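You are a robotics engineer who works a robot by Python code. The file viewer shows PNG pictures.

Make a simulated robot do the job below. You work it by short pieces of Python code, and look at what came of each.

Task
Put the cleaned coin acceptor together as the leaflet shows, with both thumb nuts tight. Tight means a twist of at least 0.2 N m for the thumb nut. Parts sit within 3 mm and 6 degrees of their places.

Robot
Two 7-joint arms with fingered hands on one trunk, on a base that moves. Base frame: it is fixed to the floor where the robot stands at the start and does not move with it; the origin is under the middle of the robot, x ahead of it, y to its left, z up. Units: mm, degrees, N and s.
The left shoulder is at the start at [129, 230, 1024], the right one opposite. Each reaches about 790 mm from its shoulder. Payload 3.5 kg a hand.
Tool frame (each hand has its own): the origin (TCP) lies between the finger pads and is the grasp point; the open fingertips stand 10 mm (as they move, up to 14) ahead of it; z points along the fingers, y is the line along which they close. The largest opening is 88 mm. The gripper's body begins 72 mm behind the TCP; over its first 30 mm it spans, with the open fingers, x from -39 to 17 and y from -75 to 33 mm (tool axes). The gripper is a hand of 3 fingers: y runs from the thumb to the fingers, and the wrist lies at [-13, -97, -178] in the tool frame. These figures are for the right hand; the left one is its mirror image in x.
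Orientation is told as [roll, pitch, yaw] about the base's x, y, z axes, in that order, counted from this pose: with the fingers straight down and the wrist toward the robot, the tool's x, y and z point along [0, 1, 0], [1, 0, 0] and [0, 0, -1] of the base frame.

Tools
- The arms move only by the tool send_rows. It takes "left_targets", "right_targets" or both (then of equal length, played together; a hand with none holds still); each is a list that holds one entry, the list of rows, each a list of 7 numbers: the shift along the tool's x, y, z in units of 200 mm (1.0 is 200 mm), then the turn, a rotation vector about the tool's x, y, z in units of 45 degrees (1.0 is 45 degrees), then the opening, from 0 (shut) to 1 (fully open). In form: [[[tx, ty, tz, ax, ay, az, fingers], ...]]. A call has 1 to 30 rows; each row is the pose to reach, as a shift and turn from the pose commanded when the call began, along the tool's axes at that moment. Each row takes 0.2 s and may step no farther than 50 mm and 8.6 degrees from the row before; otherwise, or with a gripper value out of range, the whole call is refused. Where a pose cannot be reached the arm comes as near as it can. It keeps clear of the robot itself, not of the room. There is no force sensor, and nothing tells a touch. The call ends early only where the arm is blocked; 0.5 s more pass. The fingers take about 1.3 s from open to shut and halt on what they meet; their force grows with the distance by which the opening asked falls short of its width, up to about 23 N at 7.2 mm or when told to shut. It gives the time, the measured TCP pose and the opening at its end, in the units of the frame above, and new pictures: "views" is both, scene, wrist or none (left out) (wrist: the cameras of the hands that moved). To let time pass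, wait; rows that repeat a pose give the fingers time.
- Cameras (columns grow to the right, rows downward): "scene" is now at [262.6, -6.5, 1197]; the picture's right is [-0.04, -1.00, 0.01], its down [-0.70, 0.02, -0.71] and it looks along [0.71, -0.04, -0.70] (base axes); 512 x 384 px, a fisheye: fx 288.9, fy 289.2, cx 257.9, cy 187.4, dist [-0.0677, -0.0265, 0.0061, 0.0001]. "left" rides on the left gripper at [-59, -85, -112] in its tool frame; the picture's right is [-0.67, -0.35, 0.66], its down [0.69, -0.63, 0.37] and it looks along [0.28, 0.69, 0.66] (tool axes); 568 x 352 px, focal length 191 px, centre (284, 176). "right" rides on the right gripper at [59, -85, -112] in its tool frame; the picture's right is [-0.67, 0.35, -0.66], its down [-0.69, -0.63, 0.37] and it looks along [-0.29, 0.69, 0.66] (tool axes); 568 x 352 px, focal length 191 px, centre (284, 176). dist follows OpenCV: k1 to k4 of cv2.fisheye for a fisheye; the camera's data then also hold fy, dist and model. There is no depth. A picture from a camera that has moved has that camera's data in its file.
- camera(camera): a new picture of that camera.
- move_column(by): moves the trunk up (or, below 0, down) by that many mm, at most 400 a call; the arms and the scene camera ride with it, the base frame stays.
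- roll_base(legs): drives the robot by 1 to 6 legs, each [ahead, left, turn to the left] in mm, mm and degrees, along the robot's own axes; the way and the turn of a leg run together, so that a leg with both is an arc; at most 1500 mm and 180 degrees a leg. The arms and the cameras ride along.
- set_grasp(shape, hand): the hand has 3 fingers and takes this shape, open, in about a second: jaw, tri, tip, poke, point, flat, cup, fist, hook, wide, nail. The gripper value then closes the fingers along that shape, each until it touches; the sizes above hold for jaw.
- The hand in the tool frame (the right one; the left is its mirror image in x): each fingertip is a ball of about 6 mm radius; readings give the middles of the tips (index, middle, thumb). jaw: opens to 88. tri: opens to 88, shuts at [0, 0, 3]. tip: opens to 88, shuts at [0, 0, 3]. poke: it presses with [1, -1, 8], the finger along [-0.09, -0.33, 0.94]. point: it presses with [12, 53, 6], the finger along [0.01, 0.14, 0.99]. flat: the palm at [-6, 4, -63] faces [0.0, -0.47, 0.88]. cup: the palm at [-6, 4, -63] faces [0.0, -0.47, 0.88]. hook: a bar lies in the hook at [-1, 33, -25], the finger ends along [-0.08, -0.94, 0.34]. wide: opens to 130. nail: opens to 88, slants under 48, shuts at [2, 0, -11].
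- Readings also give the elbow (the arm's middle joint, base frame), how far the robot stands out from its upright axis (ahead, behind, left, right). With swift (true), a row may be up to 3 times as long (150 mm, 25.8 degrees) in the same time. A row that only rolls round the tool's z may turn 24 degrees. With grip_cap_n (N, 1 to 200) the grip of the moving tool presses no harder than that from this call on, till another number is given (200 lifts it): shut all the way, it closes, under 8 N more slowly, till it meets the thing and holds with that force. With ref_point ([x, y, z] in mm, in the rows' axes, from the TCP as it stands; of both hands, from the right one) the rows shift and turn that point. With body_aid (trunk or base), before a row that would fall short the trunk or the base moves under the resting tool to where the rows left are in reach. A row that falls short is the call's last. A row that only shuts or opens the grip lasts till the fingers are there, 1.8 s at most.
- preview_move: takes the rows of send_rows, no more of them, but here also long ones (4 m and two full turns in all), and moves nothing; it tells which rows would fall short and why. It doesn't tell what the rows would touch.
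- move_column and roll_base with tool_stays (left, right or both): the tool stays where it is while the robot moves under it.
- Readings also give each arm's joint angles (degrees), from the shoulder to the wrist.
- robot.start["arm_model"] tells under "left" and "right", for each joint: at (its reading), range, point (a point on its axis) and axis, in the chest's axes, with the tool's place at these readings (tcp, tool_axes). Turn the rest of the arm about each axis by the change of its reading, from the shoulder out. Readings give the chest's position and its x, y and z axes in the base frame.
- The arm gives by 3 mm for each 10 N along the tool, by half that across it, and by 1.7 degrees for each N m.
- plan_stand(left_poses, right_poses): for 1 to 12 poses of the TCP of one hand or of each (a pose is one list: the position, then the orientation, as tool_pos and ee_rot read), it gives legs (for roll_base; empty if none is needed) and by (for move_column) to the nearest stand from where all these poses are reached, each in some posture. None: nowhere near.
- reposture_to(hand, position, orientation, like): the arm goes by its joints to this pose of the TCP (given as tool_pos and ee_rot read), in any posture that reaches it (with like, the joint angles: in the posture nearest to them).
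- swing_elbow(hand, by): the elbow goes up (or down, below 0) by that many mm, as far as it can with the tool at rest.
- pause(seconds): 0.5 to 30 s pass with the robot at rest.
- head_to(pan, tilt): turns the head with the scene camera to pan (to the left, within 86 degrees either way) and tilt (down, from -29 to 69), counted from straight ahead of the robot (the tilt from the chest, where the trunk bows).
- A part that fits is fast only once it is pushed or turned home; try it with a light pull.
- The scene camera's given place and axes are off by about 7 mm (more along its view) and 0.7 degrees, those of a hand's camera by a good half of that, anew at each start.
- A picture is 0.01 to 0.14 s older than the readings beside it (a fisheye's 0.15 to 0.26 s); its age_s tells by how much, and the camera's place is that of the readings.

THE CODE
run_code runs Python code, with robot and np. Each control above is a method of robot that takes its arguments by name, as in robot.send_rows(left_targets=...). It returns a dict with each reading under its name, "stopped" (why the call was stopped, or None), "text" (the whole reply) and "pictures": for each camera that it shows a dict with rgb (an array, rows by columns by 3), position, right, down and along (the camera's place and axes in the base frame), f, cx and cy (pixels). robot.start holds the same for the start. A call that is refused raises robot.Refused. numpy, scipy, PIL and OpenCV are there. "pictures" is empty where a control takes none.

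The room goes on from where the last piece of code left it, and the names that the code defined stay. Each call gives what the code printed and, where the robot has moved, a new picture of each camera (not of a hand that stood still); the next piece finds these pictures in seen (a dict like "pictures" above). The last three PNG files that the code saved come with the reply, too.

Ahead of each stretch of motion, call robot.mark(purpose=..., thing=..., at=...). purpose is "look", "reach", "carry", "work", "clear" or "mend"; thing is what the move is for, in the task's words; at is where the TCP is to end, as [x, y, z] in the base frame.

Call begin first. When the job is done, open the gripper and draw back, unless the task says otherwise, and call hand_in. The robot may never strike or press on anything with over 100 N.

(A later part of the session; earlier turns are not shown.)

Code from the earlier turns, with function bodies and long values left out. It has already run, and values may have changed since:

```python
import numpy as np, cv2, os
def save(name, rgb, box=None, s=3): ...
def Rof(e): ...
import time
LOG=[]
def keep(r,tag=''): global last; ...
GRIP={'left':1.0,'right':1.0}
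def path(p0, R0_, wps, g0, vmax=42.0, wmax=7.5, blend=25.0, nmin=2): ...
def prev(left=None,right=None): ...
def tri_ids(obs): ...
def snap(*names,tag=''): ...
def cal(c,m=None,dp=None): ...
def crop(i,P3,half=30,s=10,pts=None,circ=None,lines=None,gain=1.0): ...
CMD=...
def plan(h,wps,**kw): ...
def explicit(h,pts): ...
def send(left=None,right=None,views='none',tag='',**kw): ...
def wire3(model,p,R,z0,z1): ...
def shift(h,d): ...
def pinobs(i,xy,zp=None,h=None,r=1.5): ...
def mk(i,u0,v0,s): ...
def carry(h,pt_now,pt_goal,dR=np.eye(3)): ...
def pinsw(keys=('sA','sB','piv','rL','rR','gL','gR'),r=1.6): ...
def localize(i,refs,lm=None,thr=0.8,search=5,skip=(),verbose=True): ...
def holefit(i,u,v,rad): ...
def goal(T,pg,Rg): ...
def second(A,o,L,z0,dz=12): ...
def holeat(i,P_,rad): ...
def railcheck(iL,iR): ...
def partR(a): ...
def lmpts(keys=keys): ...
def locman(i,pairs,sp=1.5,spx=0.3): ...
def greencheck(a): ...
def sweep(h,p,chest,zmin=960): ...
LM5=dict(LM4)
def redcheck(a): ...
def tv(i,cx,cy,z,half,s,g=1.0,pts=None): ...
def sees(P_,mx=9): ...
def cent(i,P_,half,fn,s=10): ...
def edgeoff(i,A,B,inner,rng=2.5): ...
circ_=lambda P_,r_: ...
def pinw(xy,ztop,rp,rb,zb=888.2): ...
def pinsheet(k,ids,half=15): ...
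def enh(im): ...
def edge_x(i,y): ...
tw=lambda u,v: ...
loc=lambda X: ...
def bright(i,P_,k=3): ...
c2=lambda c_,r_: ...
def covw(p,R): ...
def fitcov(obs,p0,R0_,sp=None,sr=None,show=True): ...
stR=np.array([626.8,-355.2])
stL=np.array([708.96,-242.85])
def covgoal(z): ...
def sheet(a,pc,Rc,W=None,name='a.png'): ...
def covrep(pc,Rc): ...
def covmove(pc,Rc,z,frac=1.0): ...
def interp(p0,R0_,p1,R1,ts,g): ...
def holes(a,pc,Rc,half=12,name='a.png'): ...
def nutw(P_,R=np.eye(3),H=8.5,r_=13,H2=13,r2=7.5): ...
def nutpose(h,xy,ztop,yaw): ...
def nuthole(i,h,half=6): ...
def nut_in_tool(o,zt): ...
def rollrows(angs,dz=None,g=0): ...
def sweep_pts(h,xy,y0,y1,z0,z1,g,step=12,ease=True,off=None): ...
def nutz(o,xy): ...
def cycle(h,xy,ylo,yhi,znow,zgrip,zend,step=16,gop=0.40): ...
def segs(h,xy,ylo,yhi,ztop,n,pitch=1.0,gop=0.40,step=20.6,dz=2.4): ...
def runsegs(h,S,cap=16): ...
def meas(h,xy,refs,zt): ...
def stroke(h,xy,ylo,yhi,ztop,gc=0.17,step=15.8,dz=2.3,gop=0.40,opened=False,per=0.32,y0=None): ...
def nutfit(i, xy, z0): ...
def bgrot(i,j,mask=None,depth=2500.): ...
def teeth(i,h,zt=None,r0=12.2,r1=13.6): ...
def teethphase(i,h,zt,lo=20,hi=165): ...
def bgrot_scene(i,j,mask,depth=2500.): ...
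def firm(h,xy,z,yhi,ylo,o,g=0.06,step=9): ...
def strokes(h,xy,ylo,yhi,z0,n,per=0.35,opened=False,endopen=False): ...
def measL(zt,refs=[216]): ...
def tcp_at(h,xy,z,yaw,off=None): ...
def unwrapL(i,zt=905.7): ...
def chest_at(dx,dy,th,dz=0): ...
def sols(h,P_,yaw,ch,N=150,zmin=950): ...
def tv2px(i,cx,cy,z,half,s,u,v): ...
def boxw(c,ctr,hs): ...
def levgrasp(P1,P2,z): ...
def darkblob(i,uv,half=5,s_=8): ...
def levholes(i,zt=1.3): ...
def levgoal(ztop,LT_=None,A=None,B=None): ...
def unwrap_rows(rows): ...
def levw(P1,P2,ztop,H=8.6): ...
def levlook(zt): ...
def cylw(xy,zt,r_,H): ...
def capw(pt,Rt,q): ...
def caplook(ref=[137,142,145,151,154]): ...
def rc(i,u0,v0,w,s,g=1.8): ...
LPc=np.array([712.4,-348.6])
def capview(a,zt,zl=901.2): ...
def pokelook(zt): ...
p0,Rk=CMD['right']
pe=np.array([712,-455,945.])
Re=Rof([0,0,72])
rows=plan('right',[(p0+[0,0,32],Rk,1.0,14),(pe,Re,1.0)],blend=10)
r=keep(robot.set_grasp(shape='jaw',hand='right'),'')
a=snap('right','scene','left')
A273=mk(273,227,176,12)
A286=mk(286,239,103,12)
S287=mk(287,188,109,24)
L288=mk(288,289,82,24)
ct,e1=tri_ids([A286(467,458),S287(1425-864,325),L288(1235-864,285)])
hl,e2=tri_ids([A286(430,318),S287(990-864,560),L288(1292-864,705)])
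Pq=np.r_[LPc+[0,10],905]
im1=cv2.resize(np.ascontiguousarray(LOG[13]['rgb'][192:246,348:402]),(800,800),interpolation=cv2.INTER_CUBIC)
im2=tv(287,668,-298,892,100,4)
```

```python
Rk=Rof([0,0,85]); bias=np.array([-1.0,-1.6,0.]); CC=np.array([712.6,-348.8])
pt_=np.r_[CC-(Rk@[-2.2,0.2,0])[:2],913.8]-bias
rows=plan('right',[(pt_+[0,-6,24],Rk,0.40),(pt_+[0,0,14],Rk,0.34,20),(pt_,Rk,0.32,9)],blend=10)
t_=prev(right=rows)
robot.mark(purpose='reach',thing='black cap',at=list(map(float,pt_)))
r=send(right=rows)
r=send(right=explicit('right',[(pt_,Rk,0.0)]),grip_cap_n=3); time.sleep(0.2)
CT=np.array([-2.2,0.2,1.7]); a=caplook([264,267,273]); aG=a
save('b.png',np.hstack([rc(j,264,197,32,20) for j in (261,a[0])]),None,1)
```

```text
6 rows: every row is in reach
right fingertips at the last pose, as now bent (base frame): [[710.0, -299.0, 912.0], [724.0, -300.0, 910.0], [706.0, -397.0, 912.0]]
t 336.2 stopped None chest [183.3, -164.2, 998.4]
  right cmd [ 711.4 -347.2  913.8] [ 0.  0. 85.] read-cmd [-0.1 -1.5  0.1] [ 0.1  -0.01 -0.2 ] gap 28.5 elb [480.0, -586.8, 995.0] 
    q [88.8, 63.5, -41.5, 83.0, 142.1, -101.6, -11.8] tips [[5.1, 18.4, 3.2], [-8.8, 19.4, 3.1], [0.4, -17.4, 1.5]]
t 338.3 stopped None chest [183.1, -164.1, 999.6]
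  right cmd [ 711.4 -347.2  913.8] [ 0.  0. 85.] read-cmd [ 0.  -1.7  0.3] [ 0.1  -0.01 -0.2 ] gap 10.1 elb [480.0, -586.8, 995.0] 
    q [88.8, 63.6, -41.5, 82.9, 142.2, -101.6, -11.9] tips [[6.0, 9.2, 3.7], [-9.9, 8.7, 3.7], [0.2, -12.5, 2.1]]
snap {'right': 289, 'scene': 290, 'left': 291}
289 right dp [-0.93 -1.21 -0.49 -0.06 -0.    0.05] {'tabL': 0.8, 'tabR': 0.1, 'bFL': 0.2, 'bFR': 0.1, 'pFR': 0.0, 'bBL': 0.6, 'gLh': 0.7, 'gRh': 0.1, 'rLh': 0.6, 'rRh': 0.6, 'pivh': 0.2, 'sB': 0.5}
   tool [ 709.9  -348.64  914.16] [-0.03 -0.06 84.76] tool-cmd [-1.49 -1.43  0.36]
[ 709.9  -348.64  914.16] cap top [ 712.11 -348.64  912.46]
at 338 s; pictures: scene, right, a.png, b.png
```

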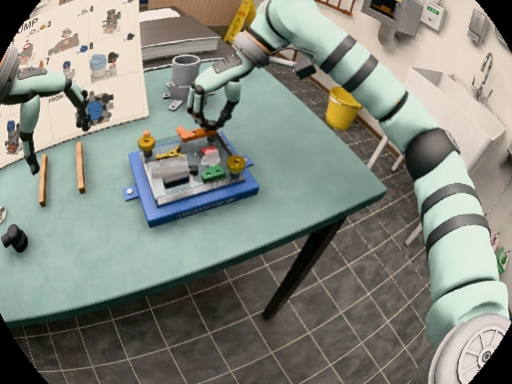

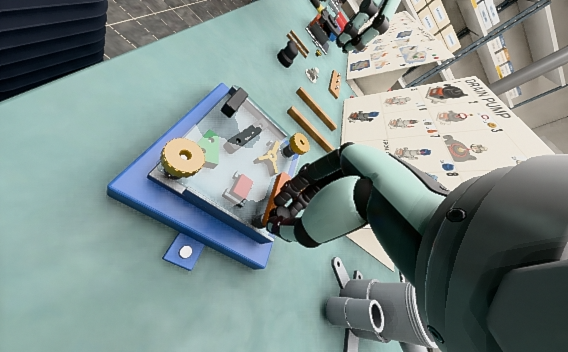

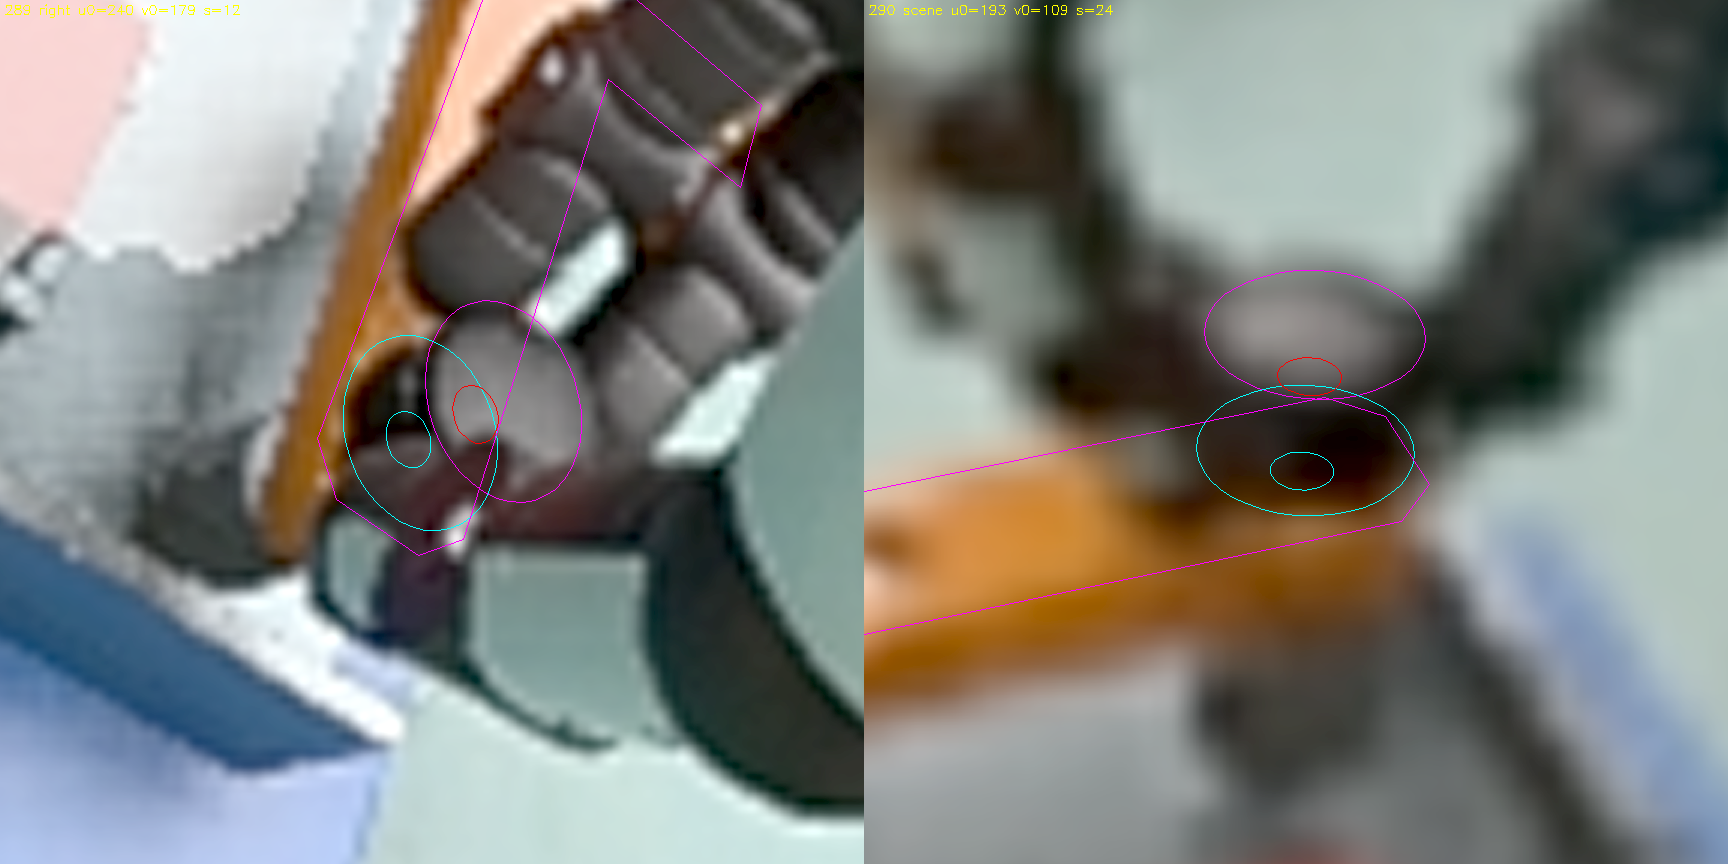

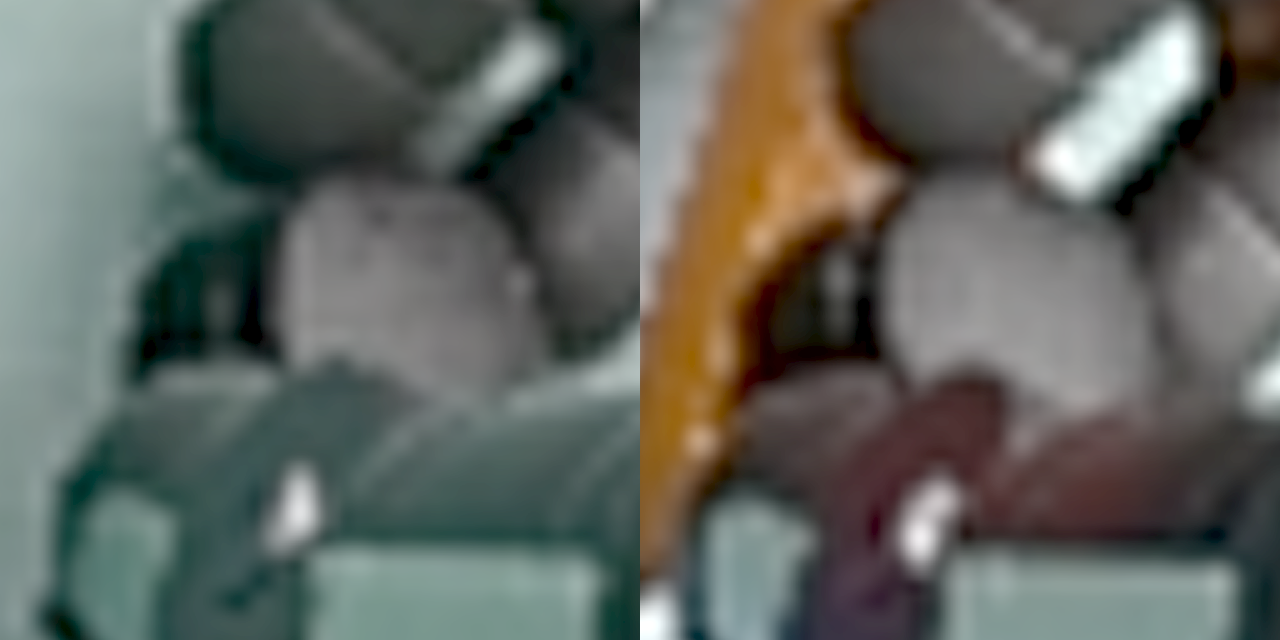

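```python
robot.mark(purpose='work',thing='black cap',at=list(map(float,pt_+[0,0,2.5])))
r=send(right=explicit('right',[(pt_+[0,0,1.2],Rk,0.0),(pt_+[0,0,2.5],Rk,0.0)]),grip_cap_n=3); time.sleep(0.2)
a=snap('right','scene','left'); localize(a[1],[210,166],LM5,skip=('stL','knob','long','stRtop','bossR'),verbose=False); localize(a[0],[289],LM5,thr=0.7,skip=('stL','long','stRtop','bossR'))
Wk=cylw(CC,912.2,7.2,9.3); Pq=np.r_[CC,908]
save('a.png',np.vstack([np.hstack([crop(j,Pq,hf,s_,gain=1.8,lines=Wk) for j,hf,s_ in ((q[0],24,14),(q[1],12,28))]) for q in (aG,a)]),None,1)
```

```text
t 339.0 stopped None chest [183.2, -164.4, 999.6]
  right cmd [ 711.4 -347.2  916.3] [ 0.  0. 85.] read-cmd [-1.3 -0.7 -1.1] [ 0.1  -0.01 -0.2 ] gap 10.0 elb [478.6, -586.0, 997.7] 
    q [89.0, 63.5, -41.6, 82.9, 142.2, -101.7, -11.7] tips [[6.0, 9.2, 3.7], [-9.9, 8.7, 3.7], [0.2, -12.5, 2.1]]
snap {'right': 292, 'scene': 293, 'left': 294}
292 right dp [-0.22  0.23 -0.24 -0.   -0.   -0.01] {'tabL': 0.3, 'tabR': 0.1, 'bFL': 0.1, 'bFR': 0.1, 'pFR': 0.1, 'bBL': 0.2, 'knob': 0.7, 'gLh': 0.2, 'gRh': 0.1, 'rLh': 0.1, 'rRh': 0.3, 'pivh': 0.1, 'sB': 0.1}
   tool [ 710.   -348.31  915.04] [-0.01 -0.08 84.79] tool-cmd [-1.39 -1.1  -1.26]
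at 339 s; pictures: scene, a.png
```

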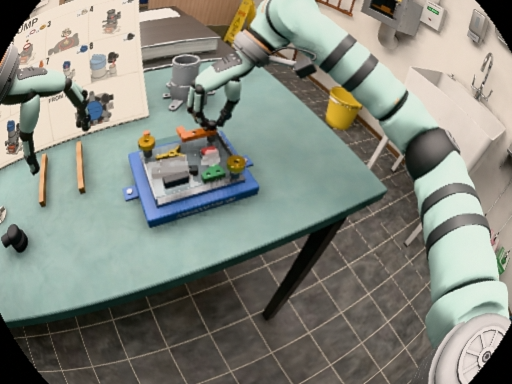

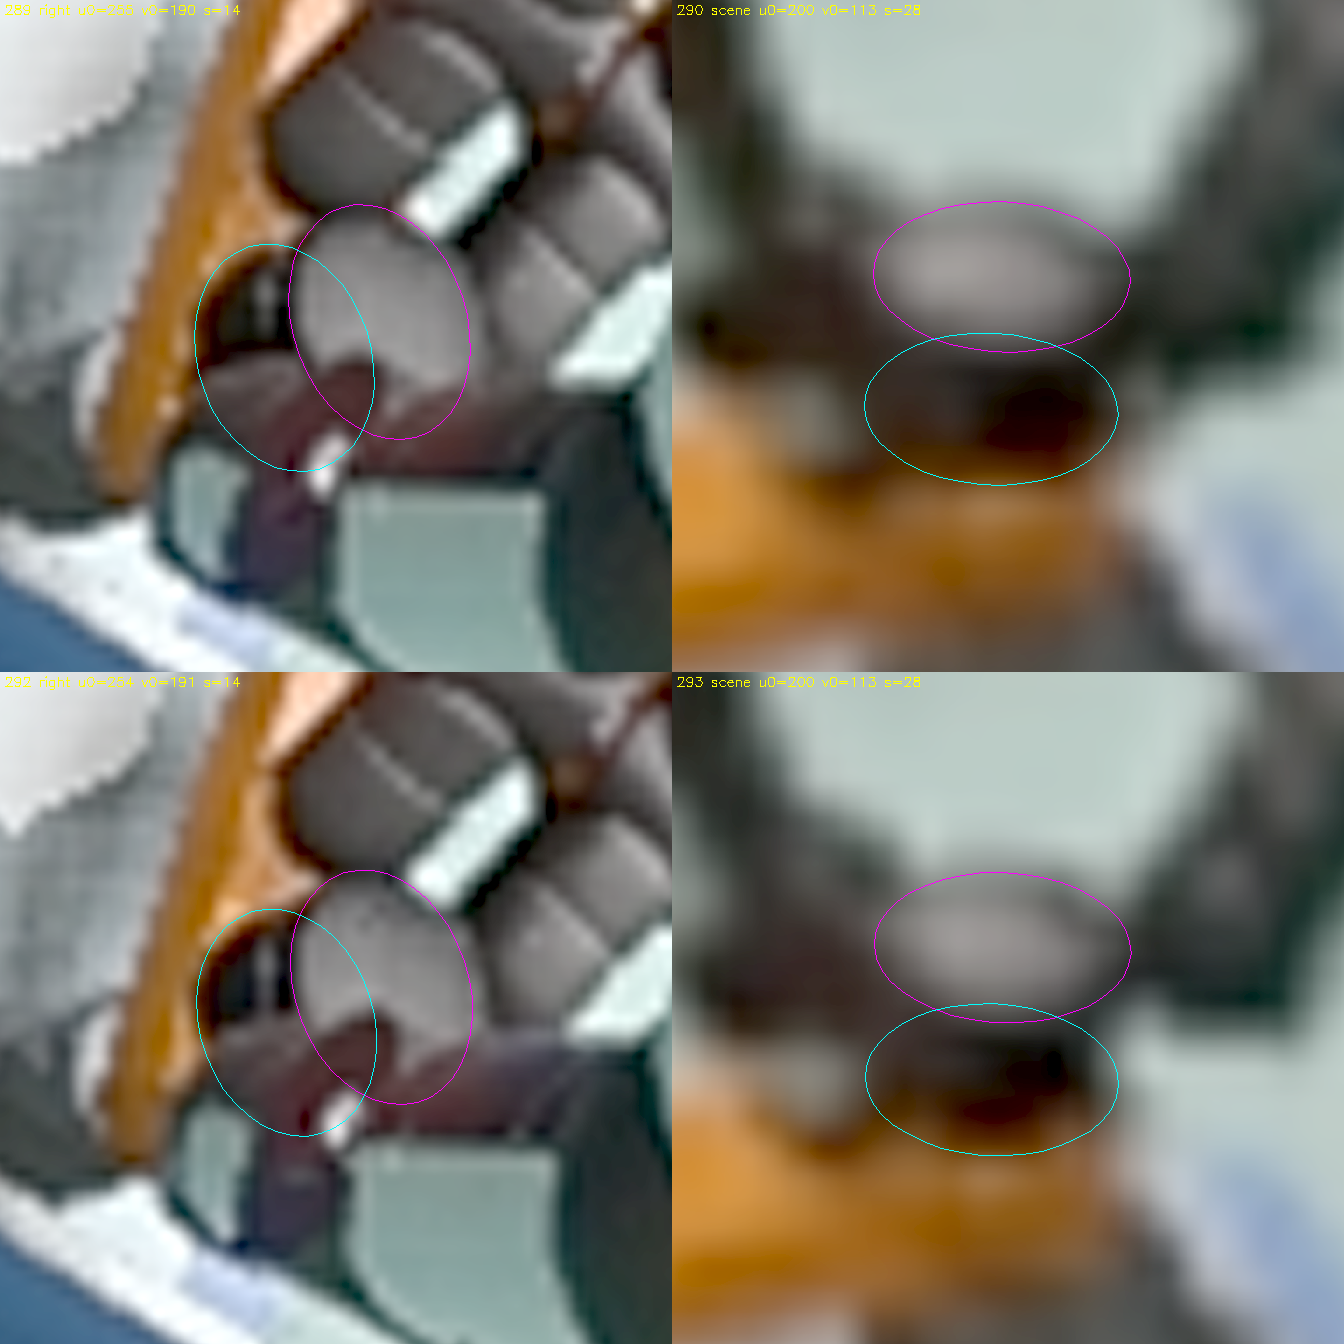

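```python
p0,Rk=CMD['right']; pe=np.array([680,-470,975.]); Re=Rof([0,0,70])
Pp=[(p0-[0,0,0.5],Rk,0.2),(p0-[0,0,0.5],Rk,0.36)]+path(p0-[0,0,0.5],Rk,[(p0+[0,0,28],Rk,0.5,16),(pe,Re,0.9)],0.36,blend=10)
rows=explicit('right',Pp); t_=prev(right=rows)
robot.mark(purpose='clear',thing='black cap',at=list(map(float,pe)))
r=send(right=rows,grip_cap_n=200); time.sleep(0.4)
a=snap('right','scene','left'); localize(a[1],[210,166],LM5,skip=('stL','knob','long','stRtop','bossR')); localize(a[0],[286,273,251],LM5,thr=0.7,skip=('stL','long','stRtop','bossR'))
Wf=cylw(CC,912.2,7.2,9.3)+levw(np.r_[LPc,0],np.r_[711,-319.2,0],901.2)[:1]+nutw(np.r_[stL[:2],905.7])[:2]+nutw(np.r_[stR[:2],905.7])[:2]
Pm=np.r_[668,-298,890.]
save('a.png',np.hstack([crop(a[0],Pm,72,6,lines=Wf),crop(a[1],Pm,72,6,lines=Wf)]),None,1)
save('b.png',crop(a[2],Pm,72,6,lines=Wf),None,1)
```

```text
8 rows: every row is in reach
right fingertips at the last pose, as now bent (base frame): [[677.0, -460.0, 972.0], [691.0, -467.0, 971.0], [675.0, -483.0, 973.0]]
t 342.1 stopped None chest [183.5, -166.1, 998.9]
  right cmd [ 680. -470.  975.] [ 0.  0. 70.] read-cmd [ 0.5 -1.5  1.1] [ 0.15 -0.16  0.1 ] gap 79.6 elb [405.9, -649.3, 1038.3] 
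    q [85.9, 83.4, -36.8, 85.1, 151.8, -104.6, -7.4] tips [[5.5, 44.2, 3.9], [-9.0, 45.0, 3.4], [-1.1, -46.0, 1.8]]
snap {'right': 295, 'scene': 296, 'left': 297}
296 scene dp [-0.17 -0.31  0.03  0.01  0.    0.01] {'tabL': 0.2, 'tabR': 0.2, 'bFL': 0.1, 'bFR': 0.0, 'pFR': 0.2, 'bBL': 0.2, 'pFL': 0.0, 'gLh': 0.1, 'gRh': 0.1, 'rLh': 0.2, 'rRh': 0.2, 'pivh': 0.0, 'sB': 0.4}
295 right dp [-0.34 -0.25 -0.02  0.04 -0.02 -0.01] {'tabR': 0.1, 'bFL': 0.2, 'bFR': 0.6, 'pFR': 0.3, 'knob': 0.1, 'gLh': 0.8, 'pivh': 0.2, 'sB': 0.1}
   tool [ 680.03 -471.25  975.96] [-0.1  -0.27 70.23] tool-cmd [ 0.03 -1.25  0.96]
at 342 s; pictures: scene, right, a.png, b.png
```

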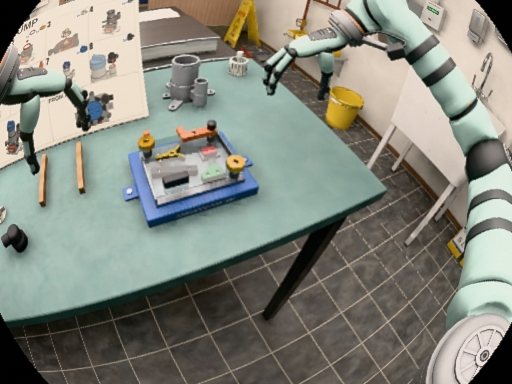

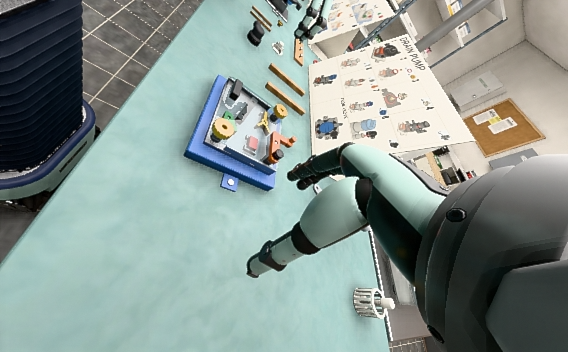

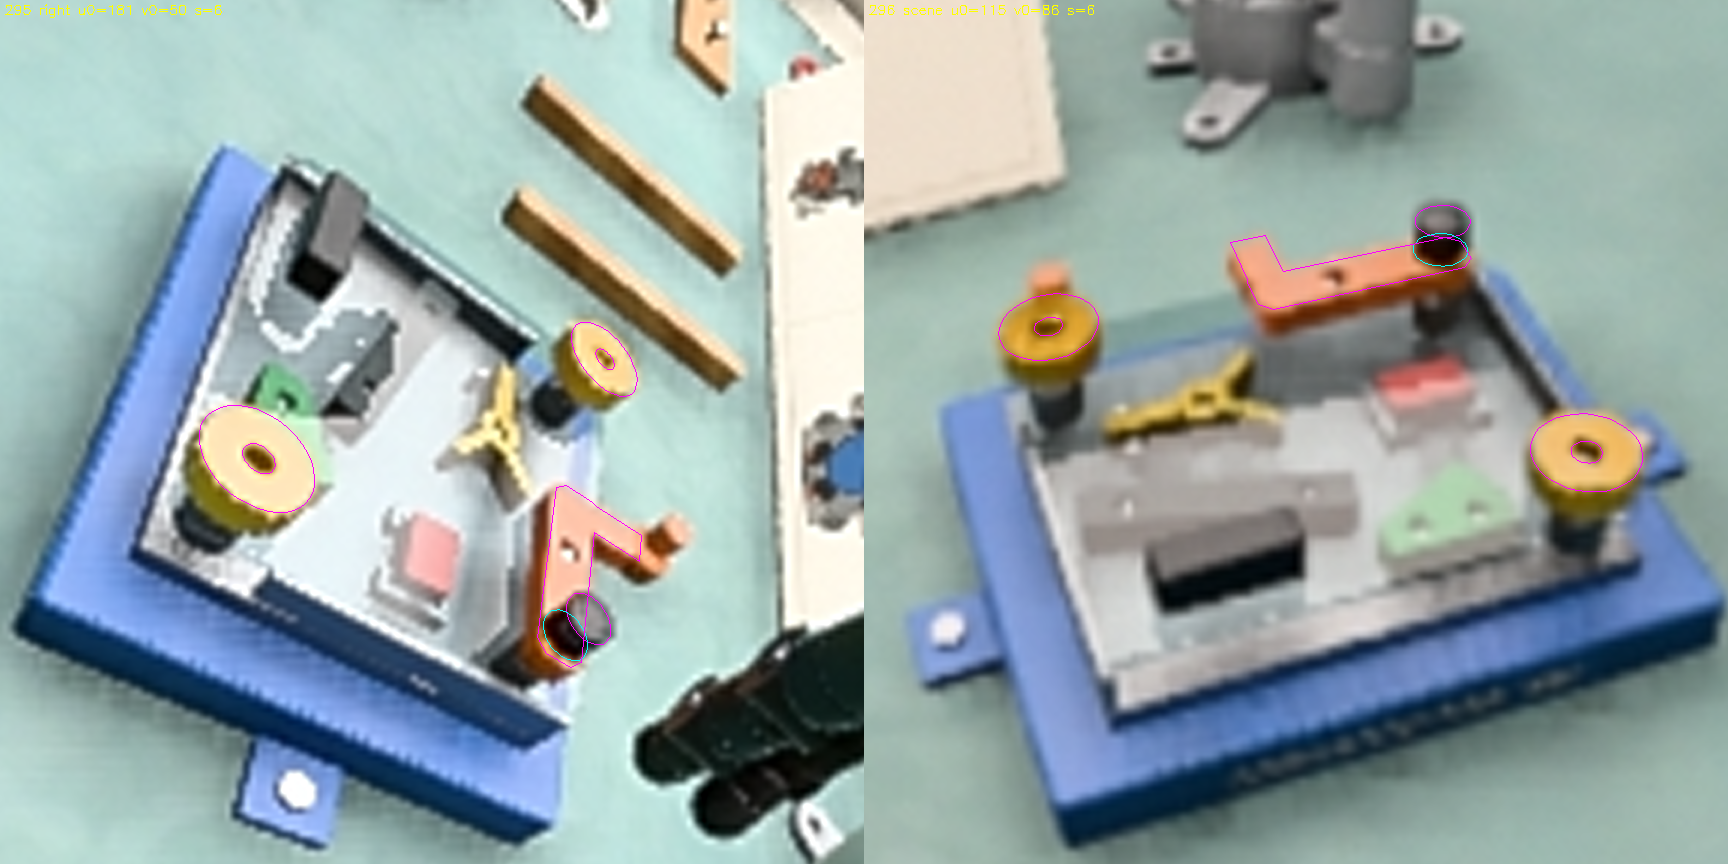

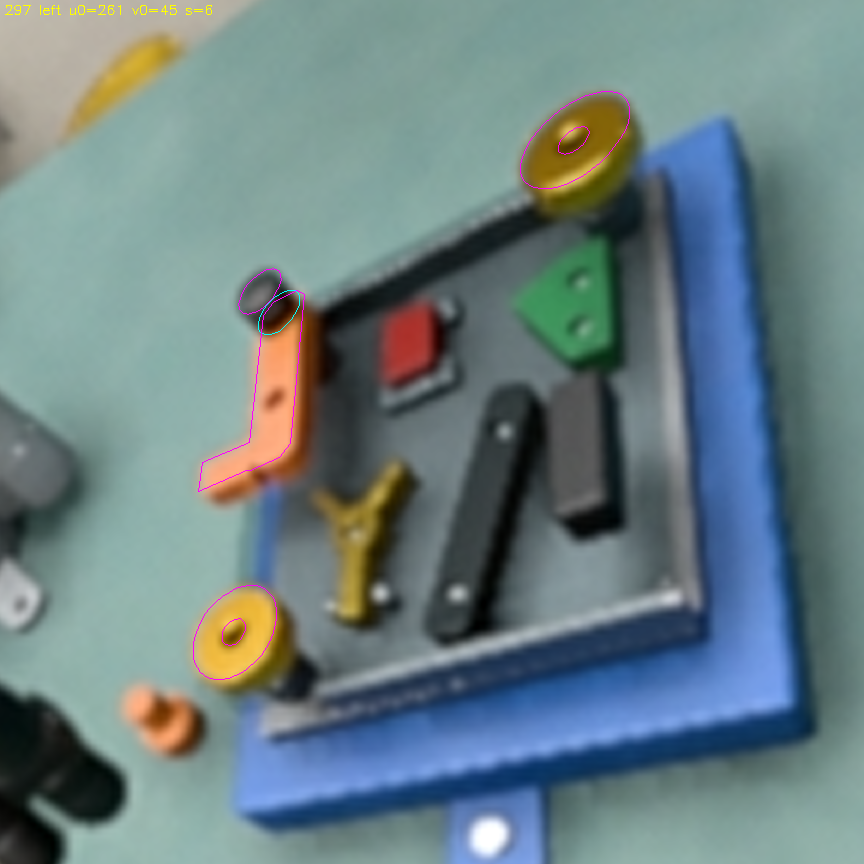

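Request:
hand_in()

```text
Handed in.
```

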